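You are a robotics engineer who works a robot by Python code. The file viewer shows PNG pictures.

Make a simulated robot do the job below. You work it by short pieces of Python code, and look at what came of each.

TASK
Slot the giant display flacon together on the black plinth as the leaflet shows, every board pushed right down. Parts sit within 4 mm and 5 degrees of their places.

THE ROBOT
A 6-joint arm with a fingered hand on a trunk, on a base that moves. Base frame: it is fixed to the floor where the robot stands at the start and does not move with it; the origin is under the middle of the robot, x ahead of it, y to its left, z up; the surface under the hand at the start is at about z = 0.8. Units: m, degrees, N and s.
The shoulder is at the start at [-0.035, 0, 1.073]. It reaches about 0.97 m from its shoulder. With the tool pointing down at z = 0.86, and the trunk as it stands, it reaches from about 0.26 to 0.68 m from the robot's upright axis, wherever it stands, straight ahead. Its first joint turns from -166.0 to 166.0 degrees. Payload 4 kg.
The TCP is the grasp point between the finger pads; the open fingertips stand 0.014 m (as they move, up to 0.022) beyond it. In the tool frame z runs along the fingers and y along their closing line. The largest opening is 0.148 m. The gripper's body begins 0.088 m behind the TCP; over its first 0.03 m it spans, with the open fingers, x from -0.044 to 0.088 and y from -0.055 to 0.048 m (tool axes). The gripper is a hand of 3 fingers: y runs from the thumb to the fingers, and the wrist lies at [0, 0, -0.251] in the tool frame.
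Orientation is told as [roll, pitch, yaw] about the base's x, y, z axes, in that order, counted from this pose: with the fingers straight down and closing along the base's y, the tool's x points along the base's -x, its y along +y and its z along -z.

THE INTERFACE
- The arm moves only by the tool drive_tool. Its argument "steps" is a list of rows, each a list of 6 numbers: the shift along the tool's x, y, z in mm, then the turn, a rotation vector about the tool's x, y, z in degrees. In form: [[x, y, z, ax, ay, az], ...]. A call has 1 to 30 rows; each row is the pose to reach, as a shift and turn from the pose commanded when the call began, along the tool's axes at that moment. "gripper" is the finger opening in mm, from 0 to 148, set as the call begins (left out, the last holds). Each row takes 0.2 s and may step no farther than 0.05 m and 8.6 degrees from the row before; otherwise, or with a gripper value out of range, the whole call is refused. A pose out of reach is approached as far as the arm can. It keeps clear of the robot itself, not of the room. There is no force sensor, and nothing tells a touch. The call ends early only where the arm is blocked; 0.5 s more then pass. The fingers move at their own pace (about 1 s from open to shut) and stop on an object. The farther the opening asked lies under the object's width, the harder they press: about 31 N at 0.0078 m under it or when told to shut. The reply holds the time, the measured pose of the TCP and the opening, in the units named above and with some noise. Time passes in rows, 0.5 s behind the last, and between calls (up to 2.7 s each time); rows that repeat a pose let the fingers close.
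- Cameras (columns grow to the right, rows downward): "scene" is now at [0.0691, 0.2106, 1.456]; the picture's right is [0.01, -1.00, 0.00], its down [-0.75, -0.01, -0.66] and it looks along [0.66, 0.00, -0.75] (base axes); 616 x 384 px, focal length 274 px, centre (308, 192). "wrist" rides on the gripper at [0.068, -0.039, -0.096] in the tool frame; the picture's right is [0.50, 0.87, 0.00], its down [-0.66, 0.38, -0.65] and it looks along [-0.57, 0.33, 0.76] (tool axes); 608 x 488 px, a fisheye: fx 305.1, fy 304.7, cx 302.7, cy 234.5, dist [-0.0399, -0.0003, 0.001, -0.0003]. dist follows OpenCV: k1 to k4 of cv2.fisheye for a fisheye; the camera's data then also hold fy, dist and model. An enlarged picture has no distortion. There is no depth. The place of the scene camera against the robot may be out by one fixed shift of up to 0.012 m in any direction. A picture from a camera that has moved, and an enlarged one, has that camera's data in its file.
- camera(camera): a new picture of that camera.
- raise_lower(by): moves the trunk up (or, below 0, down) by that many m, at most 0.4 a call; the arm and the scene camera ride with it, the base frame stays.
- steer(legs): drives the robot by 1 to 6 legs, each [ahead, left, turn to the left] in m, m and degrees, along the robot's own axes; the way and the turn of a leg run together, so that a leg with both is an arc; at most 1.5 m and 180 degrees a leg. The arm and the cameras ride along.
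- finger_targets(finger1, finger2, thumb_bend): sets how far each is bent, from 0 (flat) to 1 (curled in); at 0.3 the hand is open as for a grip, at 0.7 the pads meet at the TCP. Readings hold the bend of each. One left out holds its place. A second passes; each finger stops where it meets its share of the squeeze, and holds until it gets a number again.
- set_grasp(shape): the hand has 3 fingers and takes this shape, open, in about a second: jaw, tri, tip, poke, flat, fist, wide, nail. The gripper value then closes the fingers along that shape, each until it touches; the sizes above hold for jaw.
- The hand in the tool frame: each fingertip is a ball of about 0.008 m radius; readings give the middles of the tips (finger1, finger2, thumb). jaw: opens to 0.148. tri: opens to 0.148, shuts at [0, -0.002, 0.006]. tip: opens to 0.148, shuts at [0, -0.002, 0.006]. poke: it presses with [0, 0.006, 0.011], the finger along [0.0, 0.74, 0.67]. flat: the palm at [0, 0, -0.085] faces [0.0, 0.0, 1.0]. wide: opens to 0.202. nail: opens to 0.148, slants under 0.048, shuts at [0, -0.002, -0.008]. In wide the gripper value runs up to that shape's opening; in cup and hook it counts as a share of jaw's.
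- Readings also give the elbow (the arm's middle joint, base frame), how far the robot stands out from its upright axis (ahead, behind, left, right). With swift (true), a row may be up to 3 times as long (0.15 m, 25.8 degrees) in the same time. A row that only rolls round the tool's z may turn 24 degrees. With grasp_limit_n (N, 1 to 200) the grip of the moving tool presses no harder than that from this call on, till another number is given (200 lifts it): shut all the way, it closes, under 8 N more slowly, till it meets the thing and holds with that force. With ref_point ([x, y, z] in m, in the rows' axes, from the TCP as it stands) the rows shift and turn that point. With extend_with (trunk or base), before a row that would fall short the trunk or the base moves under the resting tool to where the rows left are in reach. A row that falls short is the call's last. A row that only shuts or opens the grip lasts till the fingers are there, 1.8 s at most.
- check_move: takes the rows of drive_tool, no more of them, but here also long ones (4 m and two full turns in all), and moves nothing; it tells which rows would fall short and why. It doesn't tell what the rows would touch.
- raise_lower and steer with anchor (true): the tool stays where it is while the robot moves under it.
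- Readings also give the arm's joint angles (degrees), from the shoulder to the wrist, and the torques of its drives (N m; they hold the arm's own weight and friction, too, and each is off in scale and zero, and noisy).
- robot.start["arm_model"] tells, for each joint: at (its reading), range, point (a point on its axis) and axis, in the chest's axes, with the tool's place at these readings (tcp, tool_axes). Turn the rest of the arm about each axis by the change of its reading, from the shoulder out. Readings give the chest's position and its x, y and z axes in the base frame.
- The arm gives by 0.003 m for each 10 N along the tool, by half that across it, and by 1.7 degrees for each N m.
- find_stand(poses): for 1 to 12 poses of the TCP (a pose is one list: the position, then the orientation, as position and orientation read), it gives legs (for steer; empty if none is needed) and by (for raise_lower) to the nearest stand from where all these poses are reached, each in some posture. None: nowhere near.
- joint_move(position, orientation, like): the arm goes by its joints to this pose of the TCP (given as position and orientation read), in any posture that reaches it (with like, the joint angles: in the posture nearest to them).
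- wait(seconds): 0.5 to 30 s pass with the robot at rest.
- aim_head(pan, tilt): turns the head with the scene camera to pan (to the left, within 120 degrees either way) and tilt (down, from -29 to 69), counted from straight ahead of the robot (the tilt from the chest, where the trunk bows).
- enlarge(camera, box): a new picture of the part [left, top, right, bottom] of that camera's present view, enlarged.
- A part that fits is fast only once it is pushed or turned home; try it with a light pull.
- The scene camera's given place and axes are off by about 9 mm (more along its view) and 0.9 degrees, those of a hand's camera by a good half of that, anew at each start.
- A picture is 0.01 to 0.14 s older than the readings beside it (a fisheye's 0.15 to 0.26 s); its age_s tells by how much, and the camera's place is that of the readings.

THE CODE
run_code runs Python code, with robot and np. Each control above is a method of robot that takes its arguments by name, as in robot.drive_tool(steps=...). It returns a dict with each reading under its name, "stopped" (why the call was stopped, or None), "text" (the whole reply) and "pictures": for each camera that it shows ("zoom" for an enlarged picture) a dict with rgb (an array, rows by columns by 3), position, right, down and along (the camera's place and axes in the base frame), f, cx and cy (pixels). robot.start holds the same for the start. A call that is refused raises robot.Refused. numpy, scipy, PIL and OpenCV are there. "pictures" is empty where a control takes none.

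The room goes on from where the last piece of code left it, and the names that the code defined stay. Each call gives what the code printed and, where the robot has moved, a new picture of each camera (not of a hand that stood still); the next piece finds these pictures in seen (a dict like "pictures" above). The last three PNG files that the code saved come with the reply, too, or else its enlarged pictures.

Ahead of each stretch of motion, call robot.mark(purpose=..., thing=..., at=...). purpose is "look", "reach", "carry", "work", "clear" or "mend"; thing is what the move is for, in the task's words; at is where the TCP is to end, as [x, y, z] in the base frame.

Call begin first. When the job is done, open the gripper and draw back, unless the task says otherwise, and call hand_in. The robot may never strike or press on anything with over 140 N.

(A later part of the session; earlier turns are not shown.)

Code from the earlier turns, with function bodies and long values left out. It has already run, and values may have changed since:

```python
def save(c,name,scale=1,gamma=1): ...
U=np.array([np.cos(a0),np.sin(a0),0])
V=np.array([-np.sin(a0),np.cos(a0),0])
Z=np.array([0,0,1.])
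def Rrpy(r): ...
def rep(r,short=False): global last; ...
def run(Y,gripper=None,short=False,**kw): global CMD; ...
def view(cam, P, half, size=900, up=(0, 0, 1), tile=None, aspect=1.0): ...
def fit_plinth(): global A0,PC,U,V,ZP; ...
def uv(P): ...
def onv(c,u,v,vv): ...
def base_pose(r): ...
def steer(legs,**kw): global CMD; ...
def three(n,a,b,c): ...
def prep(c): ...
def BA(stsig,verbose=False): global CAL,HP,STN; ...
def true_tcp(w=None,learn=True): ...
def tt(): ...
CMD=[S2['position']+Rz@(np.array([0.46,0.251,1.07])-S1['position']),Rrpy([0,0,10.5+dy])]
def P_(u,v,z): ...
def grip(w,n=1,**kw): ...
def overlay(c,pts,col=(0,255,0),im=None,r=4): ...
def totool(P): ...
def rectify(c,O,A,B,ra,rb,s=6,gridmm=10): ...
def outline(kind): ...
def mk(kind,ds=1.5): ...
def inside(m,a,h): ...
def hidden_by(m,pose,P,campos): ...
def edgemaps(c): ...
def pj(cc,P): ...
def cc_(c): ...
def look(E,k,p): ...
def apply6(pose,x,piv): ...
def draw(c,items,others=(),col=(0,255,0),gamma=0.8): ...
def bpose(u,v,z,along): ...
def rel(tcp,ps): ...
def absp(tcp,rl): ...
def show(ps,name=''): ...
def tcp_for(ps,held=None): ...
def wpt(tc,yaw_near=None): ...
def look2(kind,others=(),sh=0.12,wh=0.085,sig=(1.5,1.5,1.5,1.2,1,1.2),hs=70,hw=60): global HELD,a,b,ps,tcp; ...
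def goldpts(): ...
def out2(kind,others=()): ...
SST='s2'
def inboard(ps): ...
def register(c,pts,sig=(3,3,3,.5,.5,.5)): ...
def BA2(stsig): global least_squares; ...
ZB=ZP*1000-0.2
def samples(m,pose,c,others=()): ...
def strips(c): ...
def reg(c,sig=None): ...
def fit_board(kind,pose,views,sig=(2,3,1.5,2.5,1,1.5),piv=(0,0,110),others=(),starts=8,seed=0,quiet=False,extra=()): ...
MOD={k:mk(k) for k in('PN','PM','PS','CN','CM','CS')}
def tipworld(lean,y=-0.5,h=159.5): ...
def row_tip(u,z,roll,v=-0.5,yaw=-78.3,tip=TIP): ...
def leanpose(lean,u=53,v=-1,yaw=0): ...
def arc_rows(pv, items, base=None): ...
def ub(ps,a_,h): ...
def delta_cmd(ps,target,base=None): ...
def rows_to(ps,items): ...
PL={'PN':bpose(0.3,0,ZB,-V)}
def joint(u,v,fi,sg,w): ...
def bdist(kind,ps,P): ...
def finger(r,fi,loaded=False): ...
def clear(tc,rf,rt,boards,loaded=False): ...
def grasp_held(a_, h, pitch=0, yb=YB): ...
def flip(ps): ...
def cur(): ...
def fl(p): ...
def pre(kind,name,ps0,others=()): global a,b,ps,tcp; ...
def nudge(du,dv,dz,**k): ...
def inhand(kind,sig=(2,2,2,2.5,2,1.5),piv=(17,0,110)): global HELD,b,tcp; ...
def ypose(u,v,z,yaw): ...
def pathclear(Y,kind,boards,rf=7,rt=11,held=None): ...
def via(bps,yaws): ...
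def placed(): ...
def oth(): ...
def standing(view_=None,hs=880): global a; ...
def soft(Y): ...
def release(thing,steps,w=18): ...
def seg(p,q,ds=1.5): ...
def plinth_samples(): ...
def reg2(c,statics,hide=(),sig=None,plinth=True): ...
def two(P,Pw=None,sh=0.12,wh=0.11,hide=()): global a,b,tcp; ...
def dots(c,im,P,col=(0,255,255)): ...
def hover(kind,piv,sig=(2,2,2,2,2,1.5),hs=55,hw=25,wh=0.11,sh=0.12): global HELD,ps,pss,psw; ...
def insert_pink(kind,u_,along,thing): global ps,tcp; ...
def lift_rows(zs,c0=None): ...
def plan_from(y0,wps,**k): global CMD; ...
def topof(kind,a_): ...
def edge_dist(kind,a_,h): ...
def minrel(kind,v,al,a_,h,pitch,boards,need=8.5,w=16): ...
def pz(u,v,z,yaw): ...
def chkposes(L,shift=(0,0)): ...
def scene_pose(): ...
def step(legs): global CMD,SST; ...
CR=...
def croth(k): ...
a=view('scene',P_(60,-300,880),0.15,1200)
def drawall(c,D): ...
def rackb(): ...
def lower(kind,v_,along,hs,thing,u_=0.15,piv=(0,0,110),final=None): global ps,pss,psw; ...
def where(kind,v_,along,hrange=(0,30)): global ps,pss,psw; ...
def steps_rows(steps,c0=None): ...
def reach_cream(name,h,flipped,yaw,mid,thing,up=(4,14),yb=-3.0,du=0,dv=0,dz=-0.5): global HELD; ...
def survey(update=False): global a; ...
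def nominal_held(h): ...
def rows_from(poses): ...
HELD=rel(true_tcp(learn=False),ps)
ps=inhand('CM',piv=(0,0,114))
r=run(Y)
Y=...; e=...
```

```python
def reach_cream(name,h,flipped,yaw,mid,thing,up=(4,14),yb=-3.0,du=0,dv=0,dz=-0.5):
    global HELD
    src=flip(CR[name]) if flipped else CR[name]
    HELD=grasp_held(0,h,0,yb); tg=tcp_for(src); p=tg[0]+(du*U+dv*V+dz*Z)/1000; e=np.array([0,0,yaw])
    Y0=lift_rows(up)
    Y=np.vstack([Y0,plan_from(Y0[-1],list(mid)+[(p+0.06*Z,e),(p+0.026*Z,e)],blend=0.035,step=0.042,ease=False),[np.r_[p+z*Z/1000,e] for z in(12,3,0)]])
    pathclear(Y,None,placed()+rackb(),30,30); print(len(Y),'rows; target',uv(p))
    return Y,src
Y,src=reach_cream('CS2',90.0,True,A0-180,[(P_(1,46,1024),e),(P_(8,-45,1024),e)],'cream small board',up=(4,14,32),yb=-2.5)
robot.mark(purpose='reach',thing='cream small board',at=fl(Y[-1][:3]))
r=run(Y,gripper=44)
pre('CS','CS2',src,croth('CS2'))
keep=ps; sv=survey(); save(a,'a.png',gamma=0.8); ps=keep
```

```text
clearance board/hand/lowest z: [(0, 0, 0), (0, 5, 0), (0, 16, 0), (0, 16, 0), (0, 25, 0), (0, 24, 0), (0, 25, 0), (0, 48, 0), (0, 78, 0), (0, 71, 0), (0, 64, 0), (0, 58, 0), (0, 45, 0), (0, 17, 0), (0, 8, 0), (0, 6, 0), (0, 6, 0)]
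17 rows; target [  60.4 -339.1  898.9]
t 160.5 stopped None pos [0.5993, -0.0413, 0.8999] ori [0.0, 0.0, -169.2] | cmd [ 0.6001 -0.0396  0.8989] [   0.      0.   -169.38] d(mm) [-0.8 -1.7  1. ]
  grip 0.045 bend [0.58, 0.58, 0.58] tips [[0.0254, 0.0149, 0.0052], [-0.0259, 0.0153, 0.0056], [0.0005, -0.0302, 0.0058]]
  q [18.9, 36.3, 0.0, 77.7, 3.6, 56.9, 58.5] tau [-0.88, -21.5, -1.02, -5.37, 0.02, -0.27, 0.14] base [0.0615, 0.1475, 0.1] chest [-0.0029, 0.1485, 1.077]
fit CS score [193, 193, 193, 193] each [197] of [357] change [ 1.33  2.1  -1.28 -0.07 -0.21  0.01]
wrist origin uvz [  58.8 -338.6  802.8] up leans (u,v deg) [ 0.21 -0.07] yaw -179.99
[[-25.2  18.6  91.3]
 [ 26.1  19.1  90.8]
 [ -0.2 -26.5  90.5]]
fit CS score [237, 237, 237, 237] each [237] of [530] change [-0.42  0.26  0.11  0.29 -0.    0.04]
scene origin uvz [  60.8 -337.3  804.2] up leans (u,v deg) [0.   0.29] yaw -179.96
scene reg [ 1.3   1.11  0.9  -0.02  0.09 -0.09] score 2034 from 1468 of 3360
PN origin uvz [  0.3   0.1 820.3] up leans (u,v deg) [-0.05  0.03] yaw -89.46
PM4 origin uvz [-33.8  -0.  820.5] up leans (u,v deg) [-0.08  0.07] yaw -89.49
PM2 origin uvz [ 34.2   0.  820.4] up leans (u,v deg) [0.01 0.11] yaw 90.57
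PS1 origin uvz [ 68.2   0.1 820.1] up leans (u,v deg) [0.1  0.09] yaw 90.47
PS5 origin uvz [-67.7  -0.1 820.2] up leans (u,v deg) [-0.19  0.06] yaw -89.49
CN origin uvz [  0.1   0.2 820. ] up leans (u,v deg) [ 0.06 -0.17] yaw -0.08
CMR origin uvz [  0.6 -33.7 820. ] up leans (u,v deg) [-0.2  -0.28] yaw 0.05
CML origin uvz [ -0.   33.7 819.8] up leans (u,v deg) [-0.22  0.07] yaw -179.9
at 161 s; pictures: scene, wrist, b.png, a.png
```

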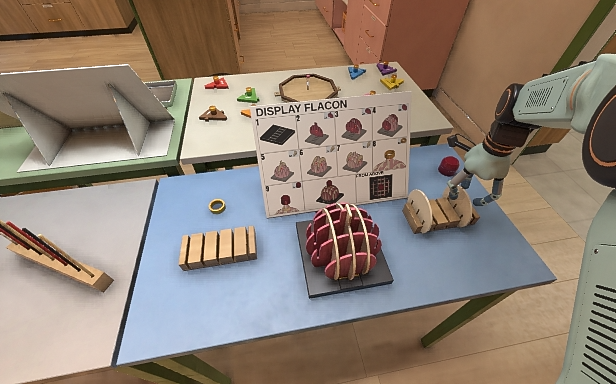

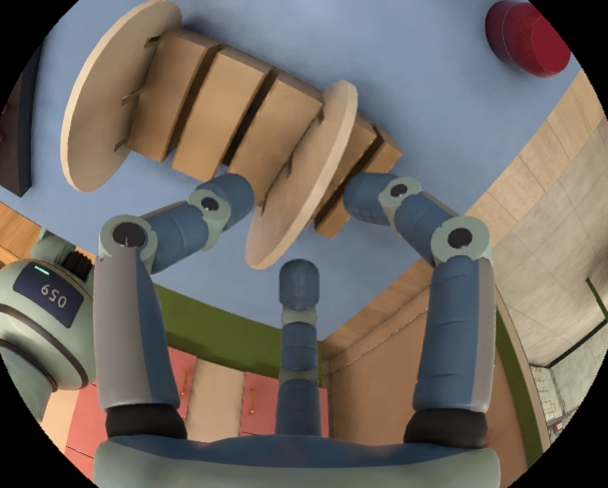

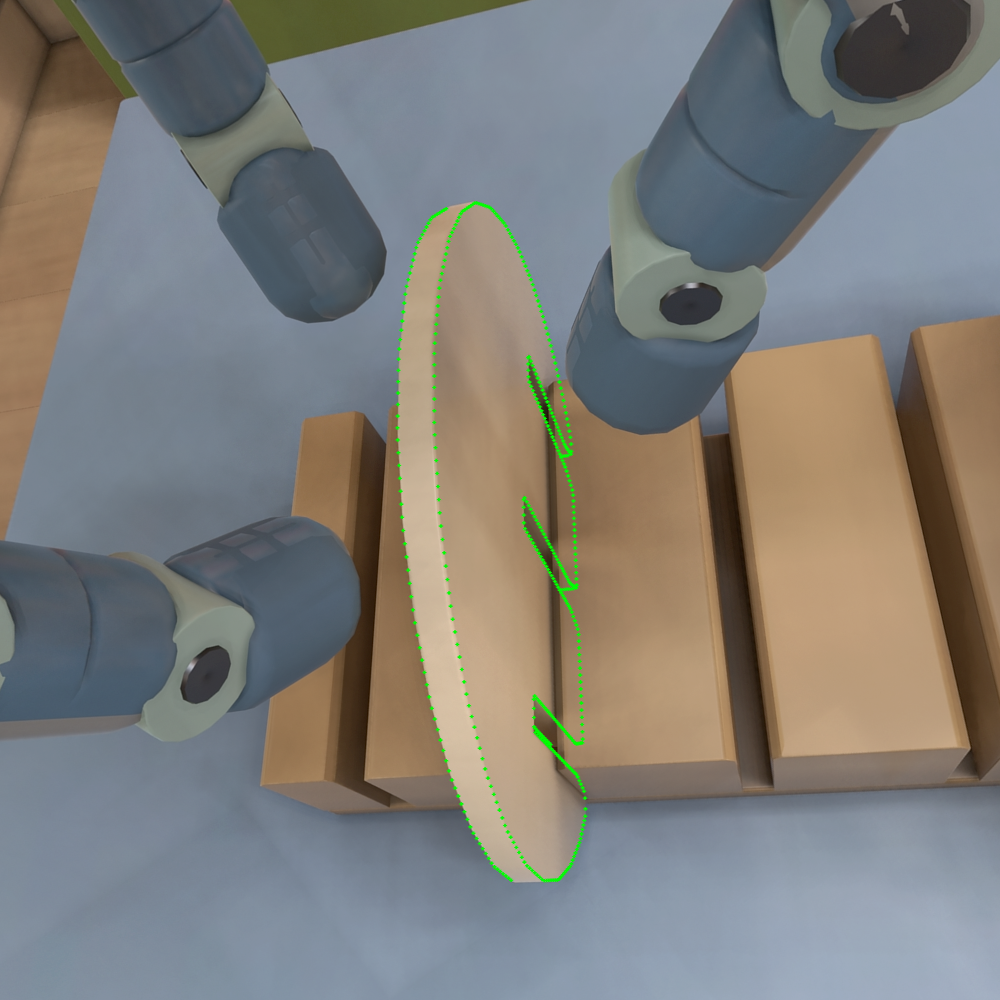

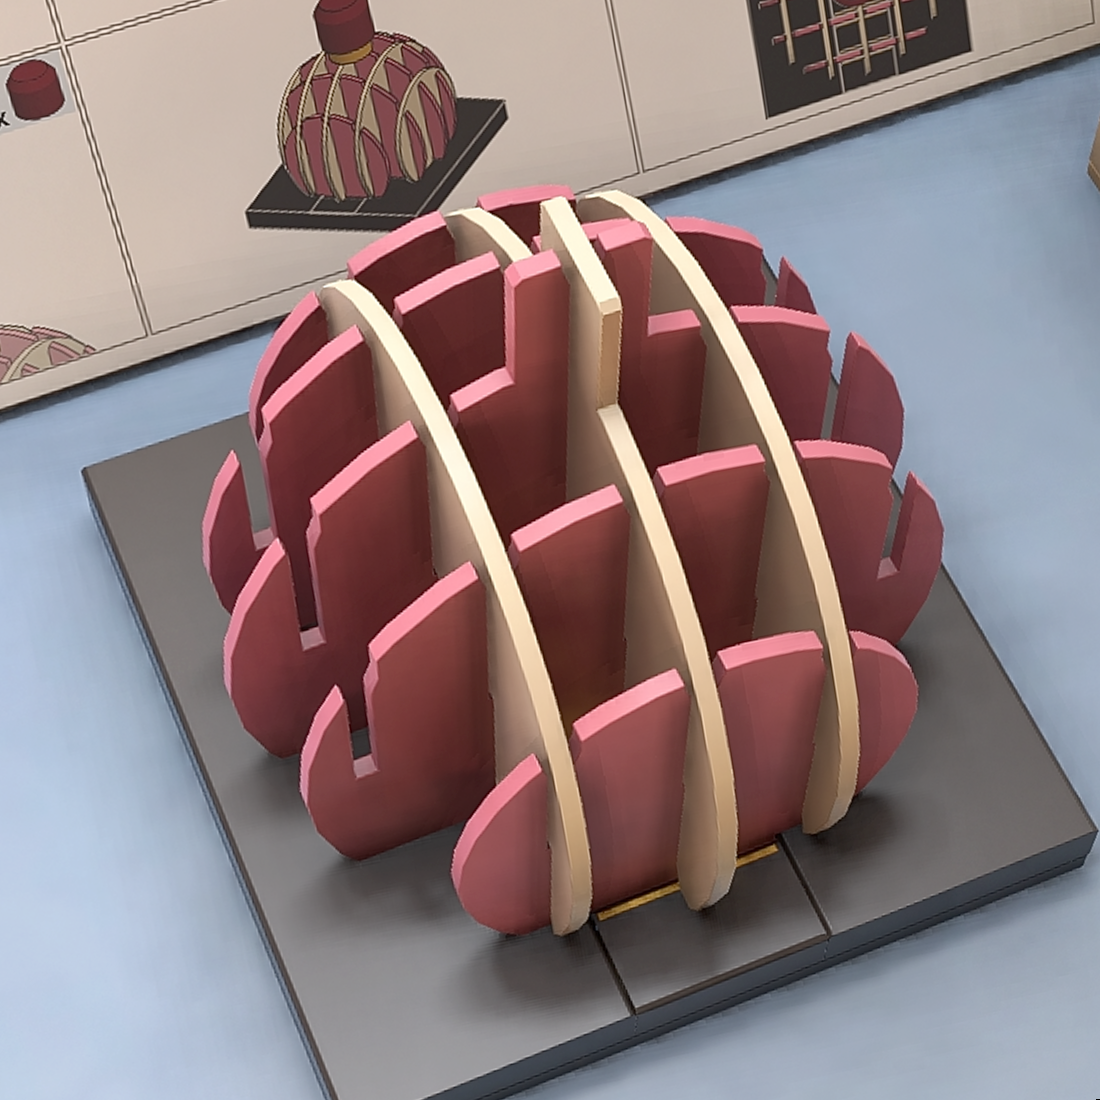

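```python
def resurvey(c=None,its=2):
    global a
    if c is None: a=view('scene',P_(0,0,885),0.135,1100)
    a['st']=SST; reg2(a,[],hide=placed(),sig=(.3,.3,.3,.02,.02,.02))
    for it in range(its):
        for k,p_ in list(PL.items()):
            pk=k[0]=='P'
            PL[k]=fit_board(k[:2],p_,[a],sig=(.8,.4,.15,.5,.1,.5) if pk else (.4,.8,.15,.4,.1,.4),piv=(0,0,-3) if pk else (0,0,50),others=[(MOD[j[:2]],x) for j,x in PL.items() if j!=k],starts=3,quiet=True)
    for k,p_ in PL.items(): show(p_,k)
keep=ps; resurvey(a); ps=keep
r=grip(0)
HELD=rel(true_tcp(learn=False),ps)
ps=inhand('CS',piv=(0,0,90))
```

```text
scene reg [ 1.16  0.03  0.4  -0.04  0.09  0.06] score 210 from 203 of 245
PN origin uvz [  0.2  -0.4 820.1] up leans (u,v deg) [-0.1   0.07] yaw -89.3
PM4 origin uvz [-33.9  -0.5 820.2] up leans (u,v deg) [-0.1   0.07] yaw -89.32
PM2 origin uvz [ 34.1  -0.3 820.1] up leans (u,v deg) [-0.04  0.12] yaw 90.74
PS1 origin uvz [ 68.    0.  820.1] up leans (u,v deg) [0.01 0.06] yaw 90.82
PS5 origin uvz [-67.9  -0.6 820.2] up leans (u,v deg) [-0.21  0.05] yaw -89.3
CN origin uvz [ -0.2  -0.2 820.1] up leans (u,v deg) [ 0.03 -0.14] yaw 0.07
CMR origin uvz [  0.2 -33.9 820.1] up leans (u,v deg) [-0.01 -0.3 ] yaw 0.23
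CML origin uvz [ -0.7  33.4 820.1] up leans (u,v deg) [-0.01  0.09] yaw -179.74
t 162.4 stopped None pos [0.5994, -0.0411, 0.8999] ori [0.0, 0.0, -169.2] | cmd [ 0.6001 -0.0396  0.8989] [   0.      0.   -169.38] d(mm) [-0.7 -1.5  1. ]
  grip 0.0055 bend [0.7, 0.7, 0.67] tips [[0.0057, 0.0038, 0.006], [-0.0071, 0.0041, 0.0064], [0.0005, -0.0137, 0.0059]]
  q [18.9, 36.3, 0.0, 77.7, 3.6, 56.9, 58.5] tau [-0.2, -22.08, -0.57, -5.43, -0.04, -0.22, 0.04] base [0.0615, 0.1475, 0.1] chest [-0.0028, 0.1485, 1.077]
fit CS score [165, 165, 165, 164] each [166] of [362] change [ 0.08 -0.61  1.2   0.19  0.62 -0.3 ]
wrist origin uvz [  59.7 -338.3  804. ] up leans (u,v deg) [-0.41  0.12] yaw 179.71
[[-5.7  7.9 89.1]
 [ 7.1  8.3 88.8]
 [-0.4 -9.6 89.3]]
at 162 s; pictures: scene, wrist, b.png
```

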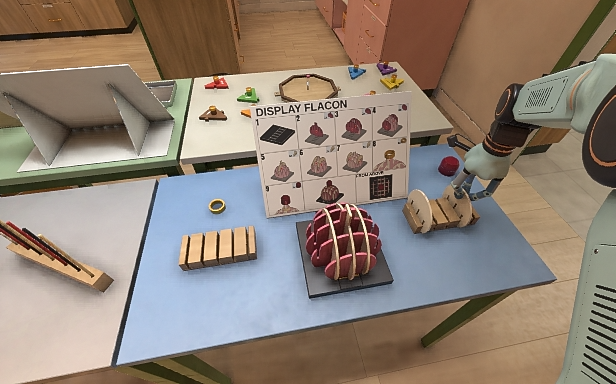

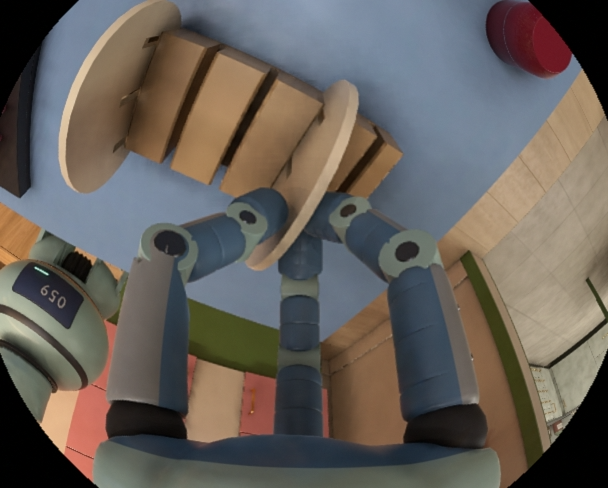

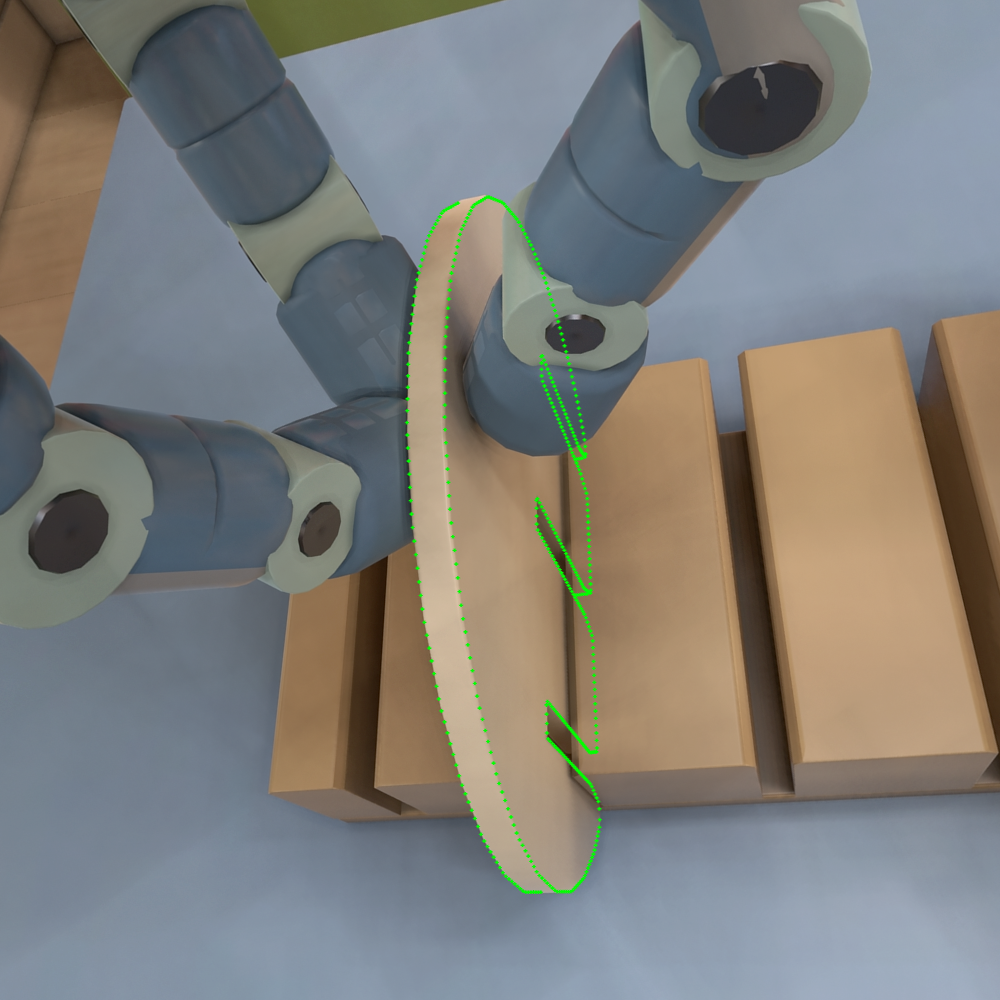

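```python
src=CR.pop('CS2'); HELD_N=nominal_held(90); HELD_N[0][1]=-0.0029; print(np.round(HELD_N[0]*1000,1))
def vian(L,yaw): return [wpt(tcp_for(ypose(u,v,z,yaw),HELD_N),A0+yaw) for u,v,z in L]
Y0=lift_rows([0.3,1,5,16,34,56]); yw=-179.0
Y1=plan_from(Y0[-1],vian([(60,-335,935)],-180)+vian([(4,-35,1010)],yw),blend=0.05,ease=False,step=0.042)
Y2=np.array([np.r_[w] for w in vian([(1,0,1014),(1,32,1010),(1,57,996),(1,68,974),(1,69,954),(1,68.5,940),(1,68.5,935)],yw)])
Y=np.vstack([Y0,Y1,Y2]); pathclear(Y,'CS',placed()+rackb()); print(len(Y))
robot.mark(purpose='carry',thing='cream small board',at=fl(Y[-1][:3]))
r=run(Y); rep(robot.wait(seconds=0.5),True)
hover('CS',(0,0,90),hs=0,hw=10,wh=0.11,sh=0.15)
```

```text
[ 0.1 -2.9 95.2]
clearance board/hand/lowest z: [(101, 63, 803), (101, 63, 804), (101, 64, 805), (101, 67, 811), (101, 75, 824), (101, 87, 843), (101, 103, 869), (91, 123, 906), (68, 134, 935), (54, 134, 949), (54, 138, 958), (65, 147, 967), (90, 148, 976), (77, 128, 985), (54, 113, 994), (30, 108, 1003), (25, 109, 1011), (26, 108, 1010), (31, 101, 996), (41, 85, 974), (25, 68, 954), (14, 58, 940), (10, 54, 935)]
23
t 167.5 stopped None pos [0.465, 0.3462, 1.0307] ori [0.2, -0.3, -168.3] | cmd [0.4671 0.3472 1.0302] [   0.      0.   -168.38] d(mm) [-2.1 -1.   0.5]
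  grip 0.0041 bend [0.71, 0.71, 0.67] tips [[0.0057, 0.0035, 0.0048], [-0.0046, 0.0043, 0.0052], [-0.0001, -0.0103, 0.0052]]
  q [-26.6, 10.7, 0.0, 99.0, -5.0, 62.1, 106.8] tau [-2.08, -16.08, -0.34, -5.93, 0.04, -0.26, 0.06] base [0.0615, 0.1475, 0.1] chest [-0.0029, 0.1485, 1.077]
t 168.0 stopped None pos [0.465, 0.3462, 1.0305] ori [0.2, -0.3, -168.3] | cmd [0.4671 0.3472 1.0302] [   0.      0.   -168.38] d(mm) [-2.1 -1.   0.3]
expected origin uvz [  0.4  68.5 935.2] up leans (u,v deg) [-0.41  0.23] yaw -179.24
scene reg [ 1.14 -0.05  0.35 -0.04  0.09  0.06] score 2248 from 2214 of 3172
wrist reg [-0.52  0.99 -0.26 -0.11  0.03  0.01] score 1297 from 473 of 2242
fit CS score [229, 228, 228, 228] each [230] of [361] change [-0.3   0.09  1.48 -0.6   0.22  1.05]
wrist origin uvz [  1.   69.4 936.7] up leans (u,v deg) [-0.62 -0.37] yaw -178.2
fit CS score [252, 252, 252, 252] each [252] of [379] change [-0.28 -0.26 -0.08  0.06  0.14 -0.04]
scene origin uvz [  1.4  69.6 936.6] up leans (u,v deg) [-0.76 -0.32] yaw -178.23
mean origin uvz [  1.2  69.5 936.7] up leans (u,v deg) [-0.69 -0.34] yaw -178.21
tips in board [[-4.9, 6.7, 88.8], [5.4, 7.4, 88.5], [0.8, -7.1, 88.3]] tcp seen minus cmd [-1.6  0.1  0.1]
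at 168 s; pictures: scene, wrist, a.png, b.png
```

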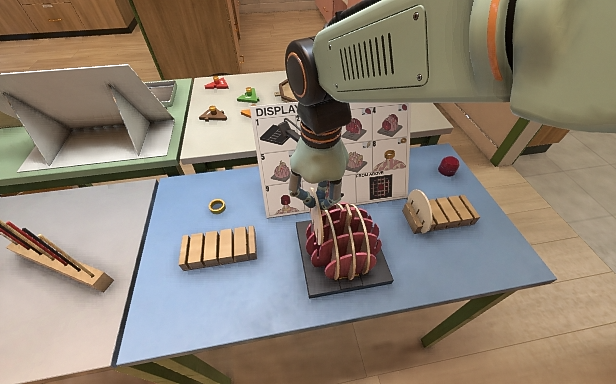

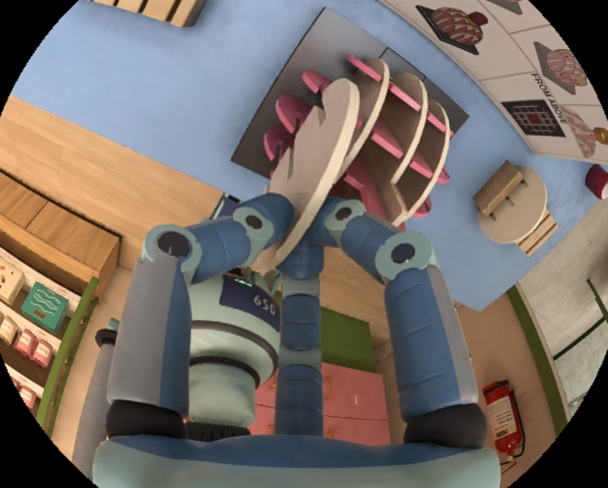

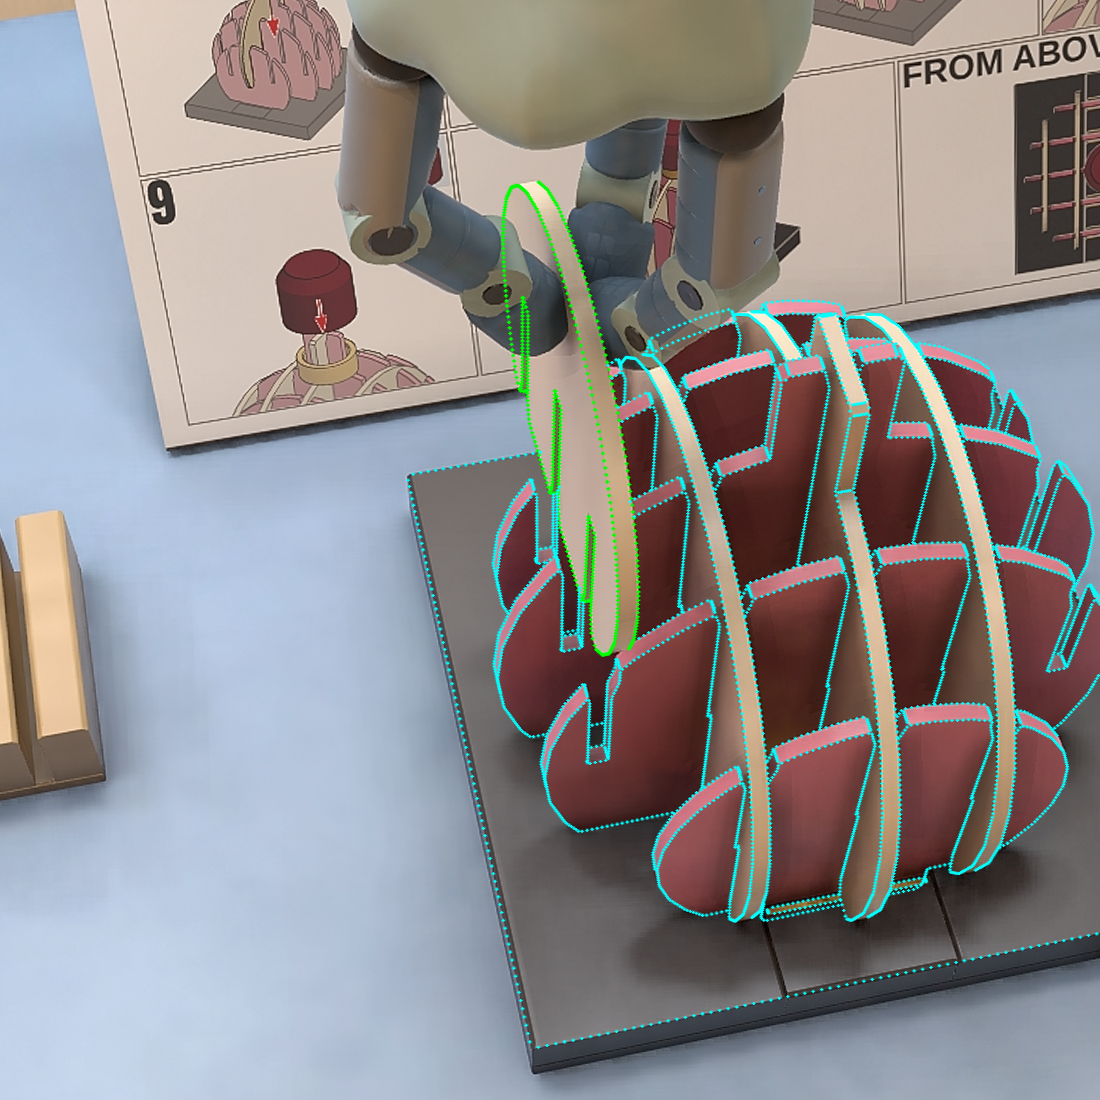

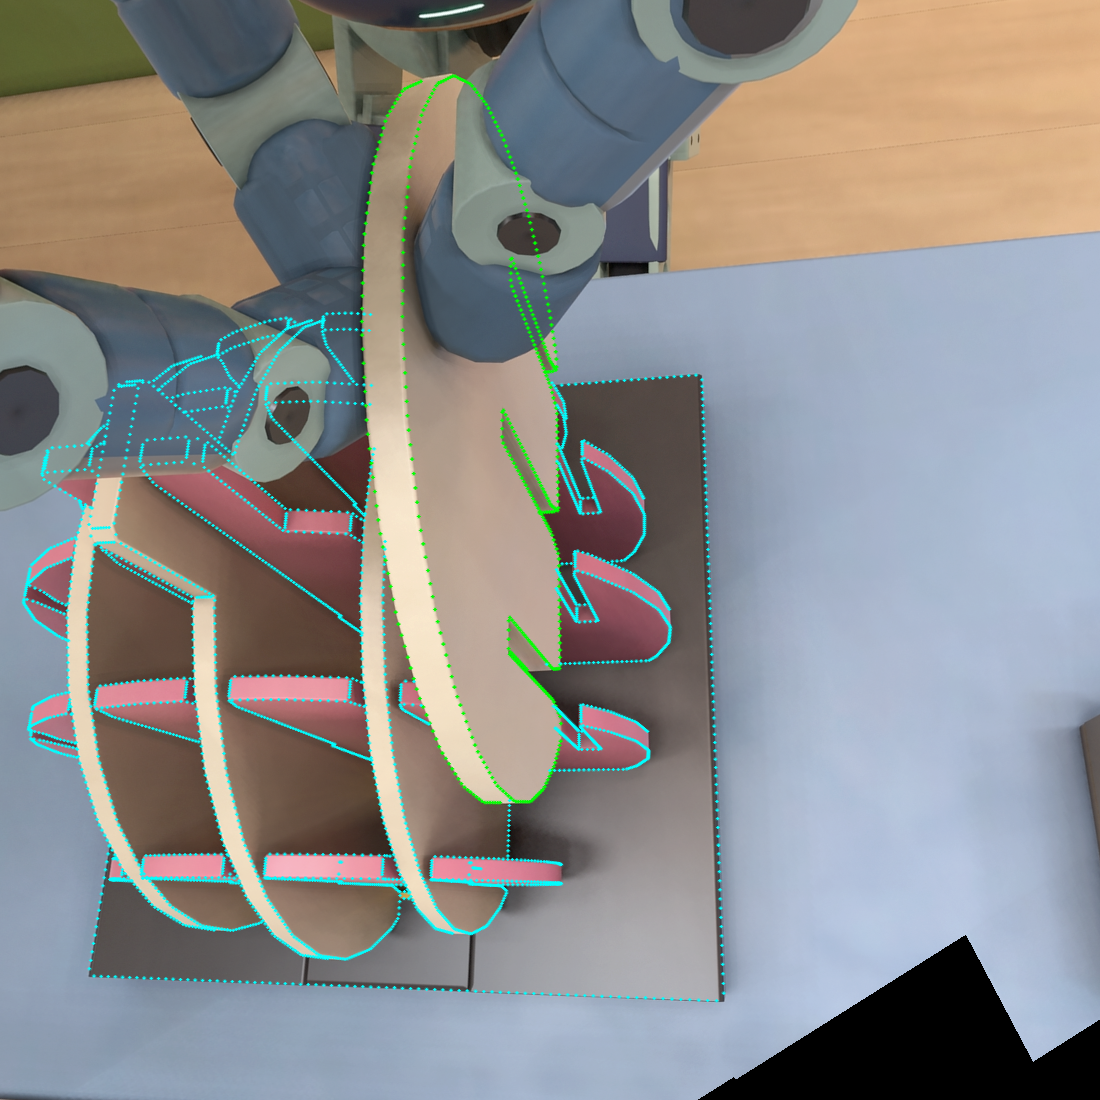

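```python
al=-(np.cos(np.radians(.2))*U+np.sin(np.radians(.2))*V)
r=lower('CS',67.6,al,(115,112,108,103,98,92,86,78,68,59,53,48,43,38,33,30.5),'cream small board',piv=(0,0,90),u_=-0.65)
```

```text
clearance board/hand/lowest z: [(9, 52, 935), (7, 50, 932), (4, 48, 928), (3, 45, 923), (3, 42, 918), (1, 39, 912), (0, 37, 906), (0, 34, 898), (0, 32, 888), (0, 25, 879), (0, 20, 873), (-2, 15, 868), (-2, 11, 863), (-2, 7, 858), (-2, 4, 853), (-2, 2, 850)]
t 171.5 stopped None pos [0.4643, 0.3437, 0.9453] ori [0.0, -0.7, -169.7] | cmd [0.4665 0.3457 0.9442] [   0.33   -0.69 -169.97] d(mm) [-2.2 -2.   1.1]
  grip 0.0041 bend [0.71, 0.71, 0.67] tips [[0.0057, 0.0035, 0.0048], [-0.0046, 0.0043, 0.0052], [-0.0001, -0.0103, 0.0052]]
  q [-25.5, 16.9, 0.0, 105.1, -5.3, 50.1, 108.2] tau [-1.96, -16.67, -0.73, -4.74, -0.1, -0.31, 0.05] base [0.0615, 0.1475, 0.1] chest [-0.0029, 0.1485, 1.077]
expected origin uvz [ -1.   66.5 853.4] up leans (u,v deg) [ 0.02 -0.5 ] yaw -179.66
scene reg [ 1.07 -0.09  0.48 -0.04  0.09  0.05] score 1654 from 1594 of 2705
wrist reg [-0.22  1.42 -0.76 -0.06 -0.13 -0.06] score 986 from 449 of 1738
fit CS score [178, 177, 177, 177] each [179] of [251] change [-0.07 -1.46 -0.74  0.1   0.24 -0.08]
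wrist origin uvz [ -0.5  67.8 852.7] up leans (u,v deg) [-0.22 -0.41] yaw -179.74
fit CS score [164, 164, 164, 164] each [164] of [247] change [ 0.36 -0.1  -0.14  0.08  0.17  0.02]
scene origin uvz [ -0.7  67.8 852.6] up leans (u,v deg) [-0.39 -0.32] yaw -179.72
mean origin uvz [ -0.6  67.8 852.6] up leans (u,v deg) [-0.3  -0.37] yaw -179.73
tips in board [[-5.0, 6.8, 88.6], [5.3, 7.5, 88.4], [0.6, -7.0, 88.2]] tcp seen minus cmd [-1.5 -0.3  1.9]
at 172 s; pictures: scene, wrist, a.png, b.png
```

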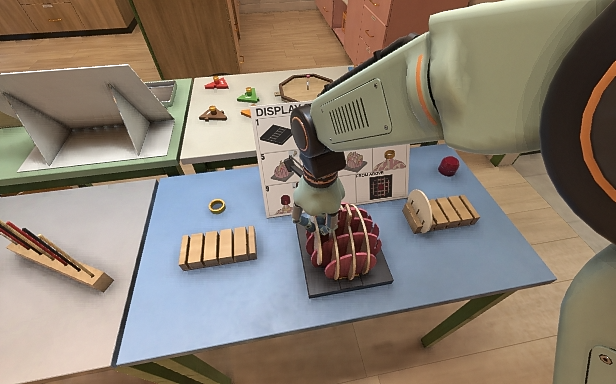

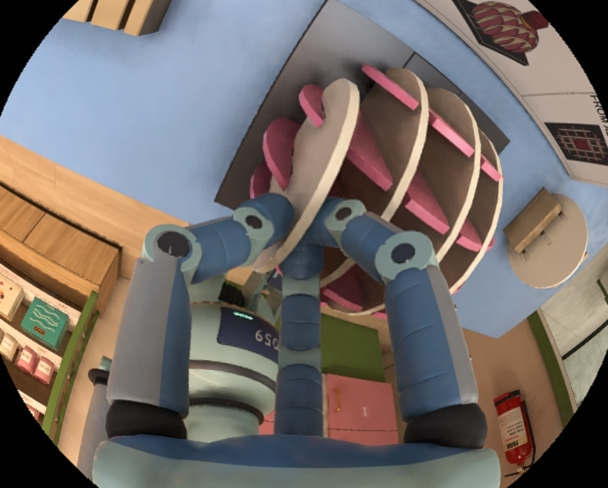

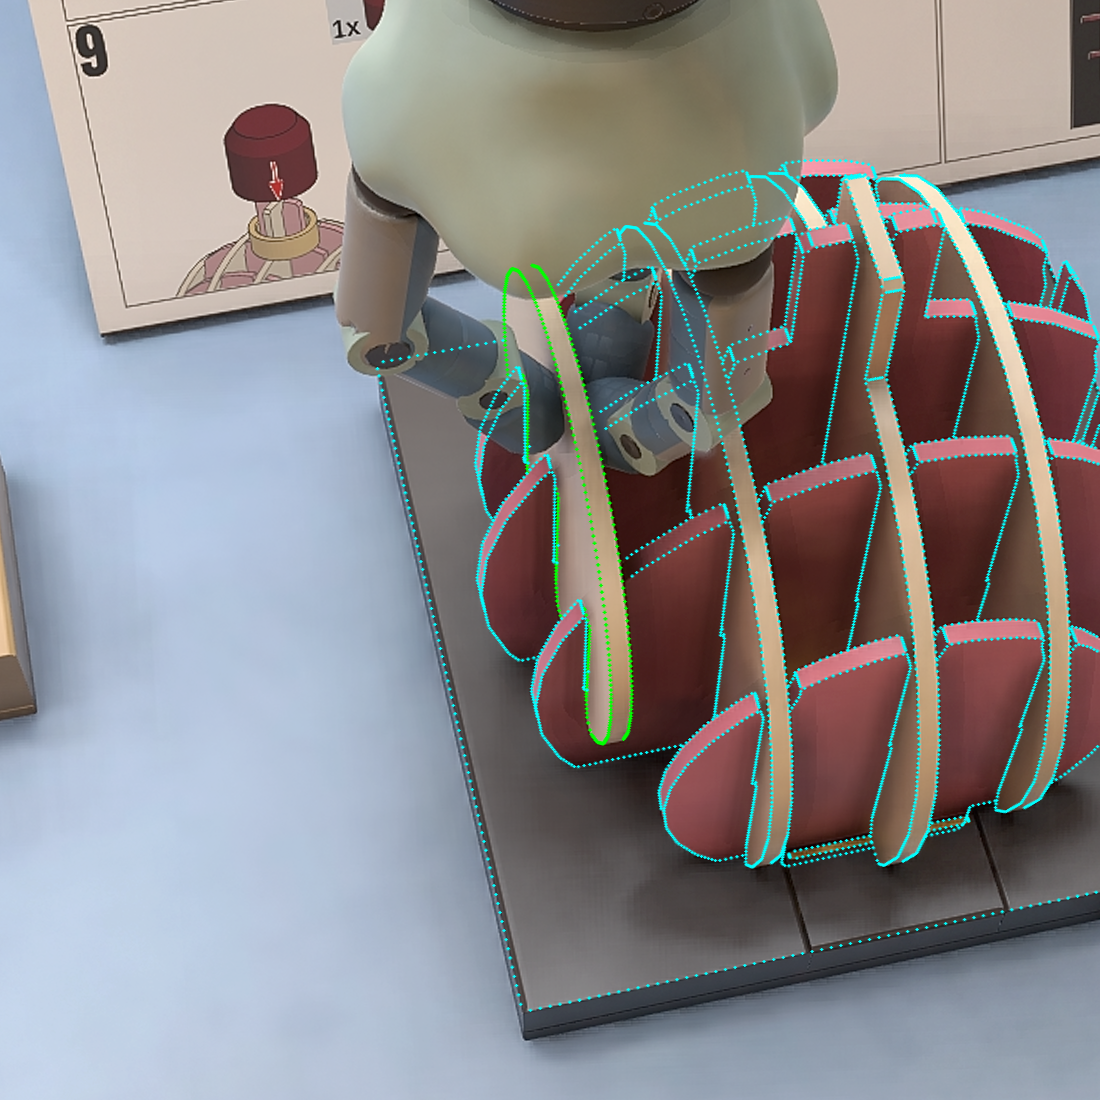

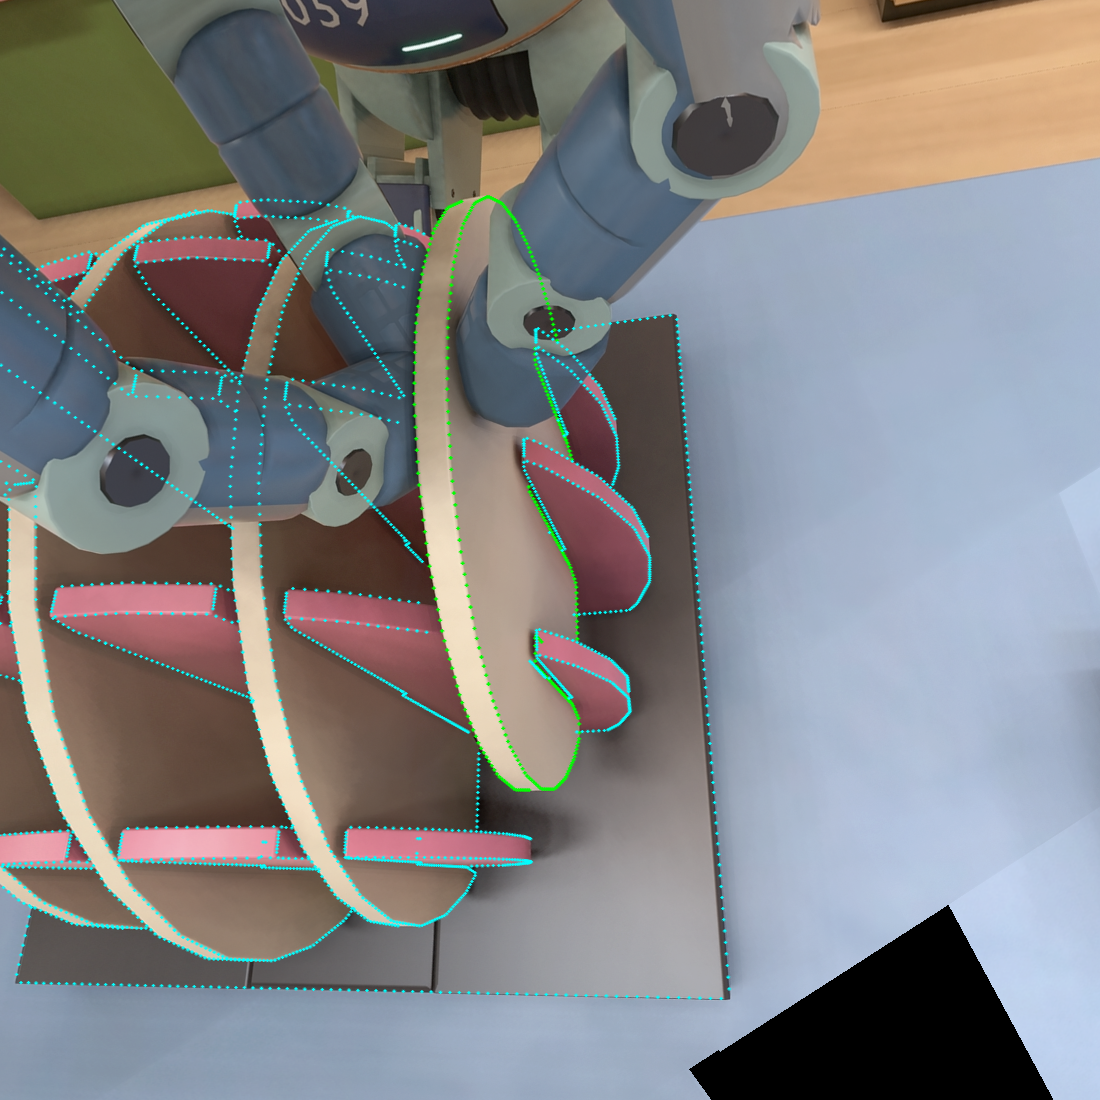

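```python
Y=lift_rows([-0.5,-0.5]); pathclear(Y,None,placed(),19,19)
robot.mark(purpose='work',thing='cream small board',at=fl(Y[-1][:3]))
r=run(Y,gripper=22)
where('CS',67.6,al,(0,34))
```

```text
clearance board/hand/lowest z: [(0, 6, 0), (0, 6, 0)]
t 172.8 stopped None pos [0.464, 0.345, 0.9457] ori [0.0, -0.7, -169.7] | cmd [0.4665 0.3457 0.9437] [   0.33   -0.69 -169.97] d(mm) [-2.5 -0.7  2. ]
  grip 0.0217 bend [0.64, 0.64, 0.64] tips [[0.0153, 0.0095, 0.0057], [-0.0167, 0.0099, 0.0061], [0.0, -0.0188, 0.0061]]
  q [-25.5, 17.0, 0.0, 105.2, -5.3, 49.9, 108.2] tau [-2.33, -16.48, -0.65, -5.51, -0.03, -0.2, 0.07] base [0.0615, 0.1475, 0.1] chest [-0.0029, 0.1485, 1.077]
scene reg [ 1.16  0.01  0.33 -0.05  0.09  0.09] score 1616 from 1527 of 2736
wrist reg [-0.76  0.98 -0.12 -0.05 -0.15  0.01] score 975 from 407 of 1725
height scan [(np.float64(0.0), np.float64(0.96)), (np.float64(1.0), np.float64(0.85)), (np.float64(2.0), np.float64(0.7)), (np.float64(3.0), np.float64(0.64)), (np.float64(4.0), np.float64(0.6))]
fit CS score [143, 143, 143, 143] each [148] of [199] change [ 1.24  0.28 -0.18  0.39 -0.08 -0.03]
wrist origin uvz [ -1.1  66.9 820. ] up leans (u,v deg) [0.08 0.39] yaw -179.83
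fit CS score [131, 131, 131, 131] each [133] of [174] change [ 0.47  0.35 -1.19  0.39 -0.24  0.03]
scene origin uvz [ -0.5  66.8 819. ] up leans (u,v deg) [0.24 0.39] yaw -179.77
at 173 s; pictures: scene, wrist, a.png, b.png
```

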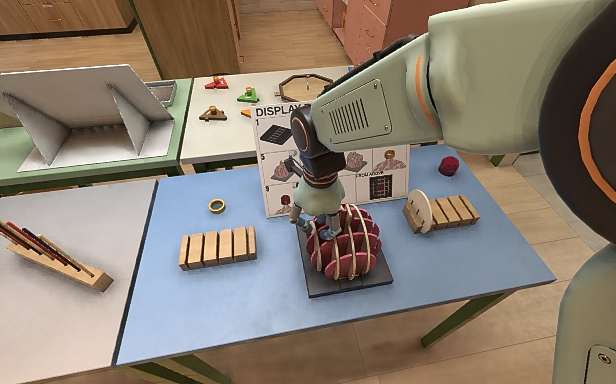

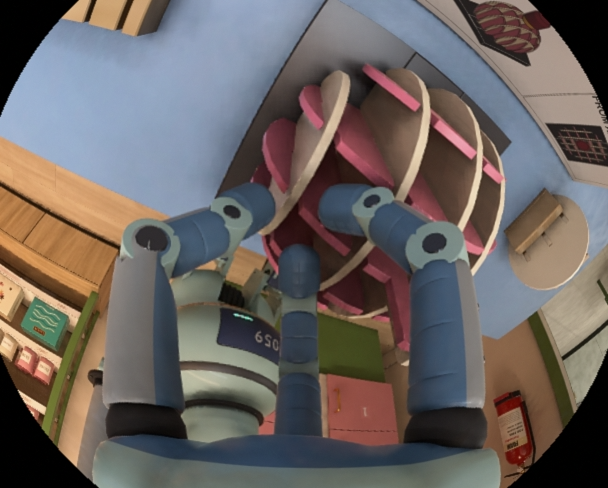

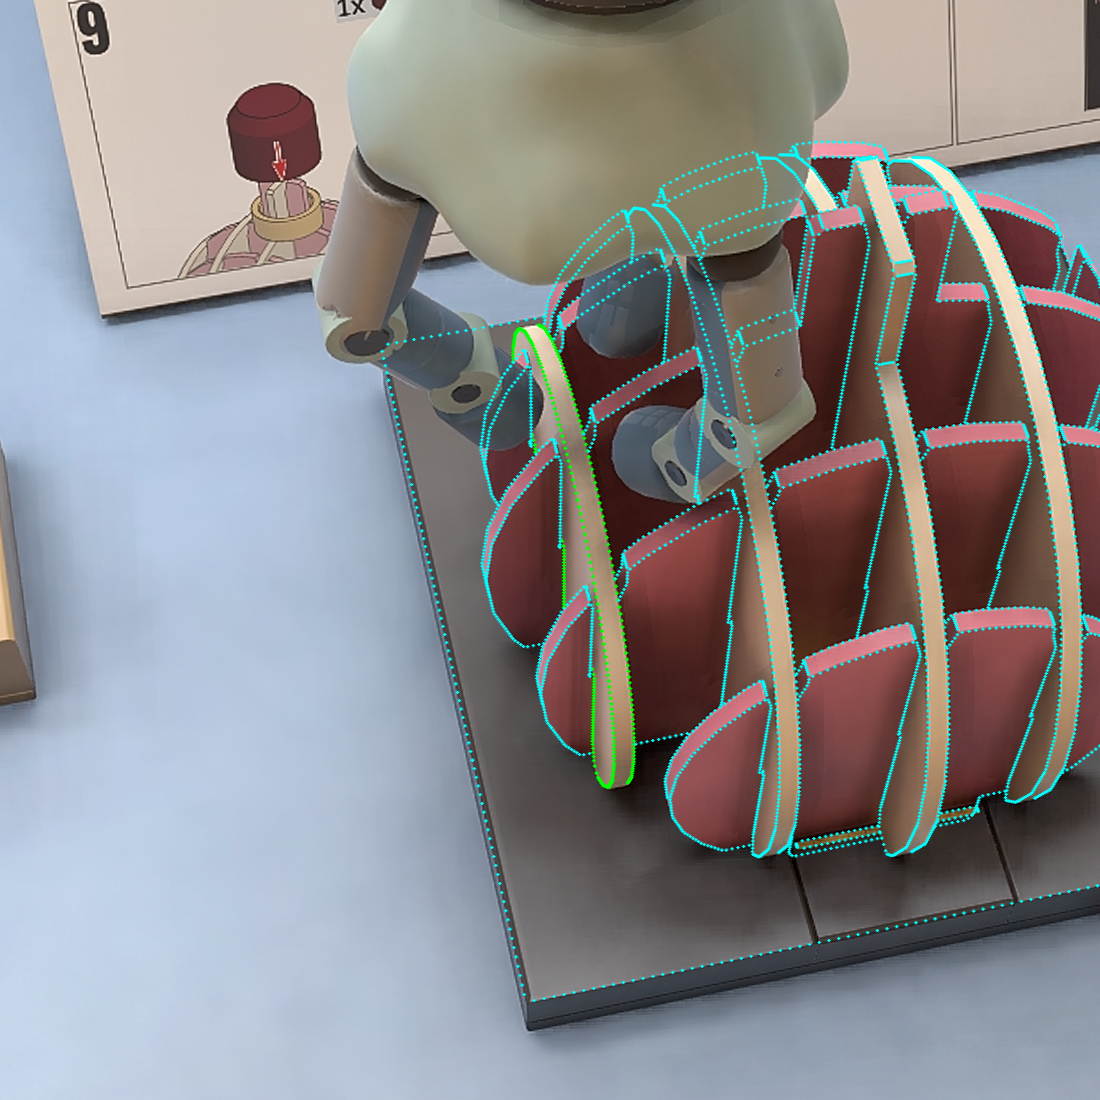

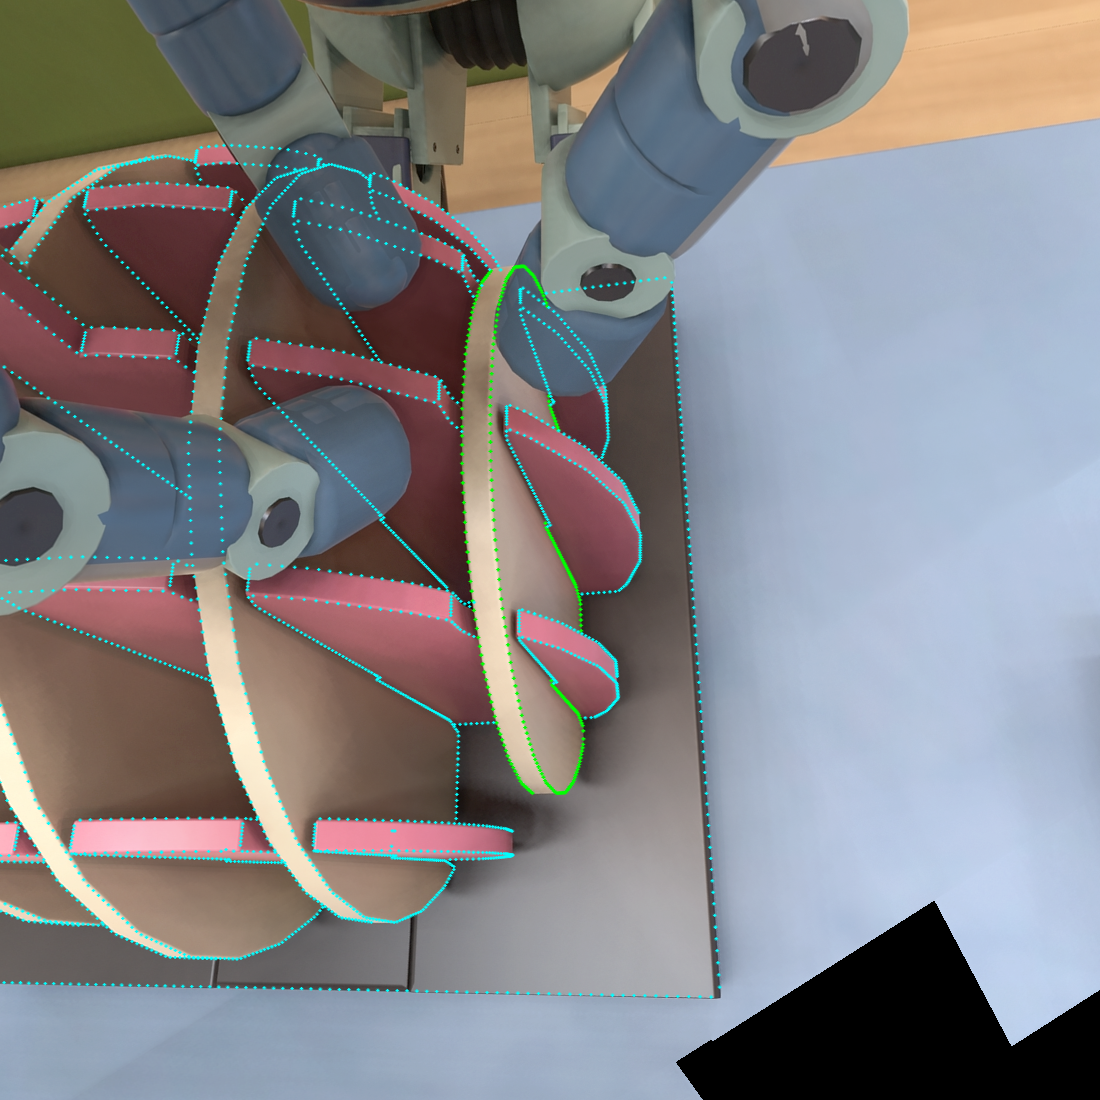

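```python
PL['CSL']=bpose(-0.8,67.3,ZB,al)
Y=steps_rows([(0,7,-1),(0,12,-5),(0,12.3,-10),(0,12.3,-13.5),(0,12.3,-15.5)]); pathclear(Y,None,placed(),19,19)
print(clear((Y[-1][:3]+0.005*Z,Rrpy(Y[-1][3:])),19,19,placed()[:-1]))
robot.mark(purpose='work',thing='cream small board',at=fl(Y[-1][:3]))
r=run(Y)
if not r['stopped']:
    Y,src=reach_cream('CS1',90.0,False,A0,[(P_(0,80,985),np.array([0,0,A0-174])),(P_(2,45,1026),np.array([0,0,A0-152])),(P_(14,-50,1026),np.array([0,0,A0-90])),(P_(52,-200,975),np.array([0,0,A0-8]))],'cream small board',up=(4,14),yb=-5.0)
    print(np.round([np.r_[uv(y[:3]),y[5]] for y in Y],0))
    print(robot.check_move(steps=rows_from([(y[:3],Rrpy(y[3:])) for y in Y[:30]]))['text'])
```

```text
clearance board/hand/lowest z: [(0, 6, 0), (0, 7, 0), (0, 2, 0), (0, -1, 0), (0, -3, 0)]
[(15.7, 0), (14.5, 0), (27.2, 0)]
t 174.0 stopped None pos [0.4635, 0.3565, 0.9334] ori [0.2, -0.7, -169.7] | cmd [0.4643 0.3578 0.9282] [   0.33   -0.69 -169.97] d(mm) [-0.8 -1.3  5.2]
  grip 0.0223 bend [0.65, 0.64, 0.64] tips [[0.0158, 0.009, 0.0045], [-0.017, 0.0097, 0.0061], [0.0, -0.0188, 0.0061]]
  q [-26.9, 18.6, 0.0, 104.9, -5.8, 48.7, 110.1] tau [-2.06, -12.83, -0.99, -2.16, 0.05, -0.62, 0.08] base [0.0615, 0.1475, 0.1] chest [-0.0034, 0.1482, 1.0771]
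clearance board/hand/lowest z: [(0, -2, 0), (0, 2, 0), (0, 15, 0), (0, 29, 0), (0, 24, 0), (0, 23, 0), (0, 24, 0), (0, 26, 0), (0, 27, 0), (0, 28, 0), (0, 28, 0), (0, 28, 0), (0, 32, 0), (0, 33, 0), (0, 36, 0), (0, 40, 0), (0, 45, 0), (0, 52, 0), (0, 59, 0), (0, 69, 0), (0, 77, 0), (0, 78, 0), (0, 67, 0), (0, 58, 0), (0, 48, 0), (0, 18, 0), (0, 10, 0), (0, 8, 0), (0, 8, 0)]
29 rows; target [  60.4 -223.6  898.9]
[[   0.   76.  932. -170.]
 [   0.   76.  942. -170.]
 [   0.   77.  980. -163.]
 [   1.   67. 1000. -155.]
 [   2.   55. 1013. -148.]
 [   3.   43. 1020. -140.]
 [   4.   31. 1024. -132.]
 [   5.   19. 1026. -124.]
 [   7.    7. 1026. -116.]
 [   8.   -5. 1026. -109.]
 [  10.  -17. 1026. -101.]
 [  12.  -29. 1026.  -93.]
 [  14.  -42. 1024.  -85.]
 [  16.  -55. 1022.  -77.]
 [  19.  -68. 1019.  -70.]
 [  22.  -82. 1015.  -62.]
 [  26.  -96. 1010.  -54.]
 [  29. -110. 1005.  -46.]
 [  33. -125. 1001.  -39.]
 [  36. -139.  996.  -31.]
 [  40. -153.  991.  -23.]
 [  44. -168.  986.  -15.]
 [  48. -182.  981.   -7.]
 [  52. -197.  975.    0.]
 [  58. -216.  963.    8.]
 [  60. -224.  925.   11.]
 [  60. -224.  911.   11.]
 [  60. -224.  902.   11.]
 [  60. -224.  899.   11.]]
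every row is in reach
fingertips at the last pose, as now bent (base frame): [[0.56, 0.079, 0.895], [0.593, 0.085, 0.894], [0.581, 0.054, 0.894]]
at 174 s; pictures: scene, wrist
```

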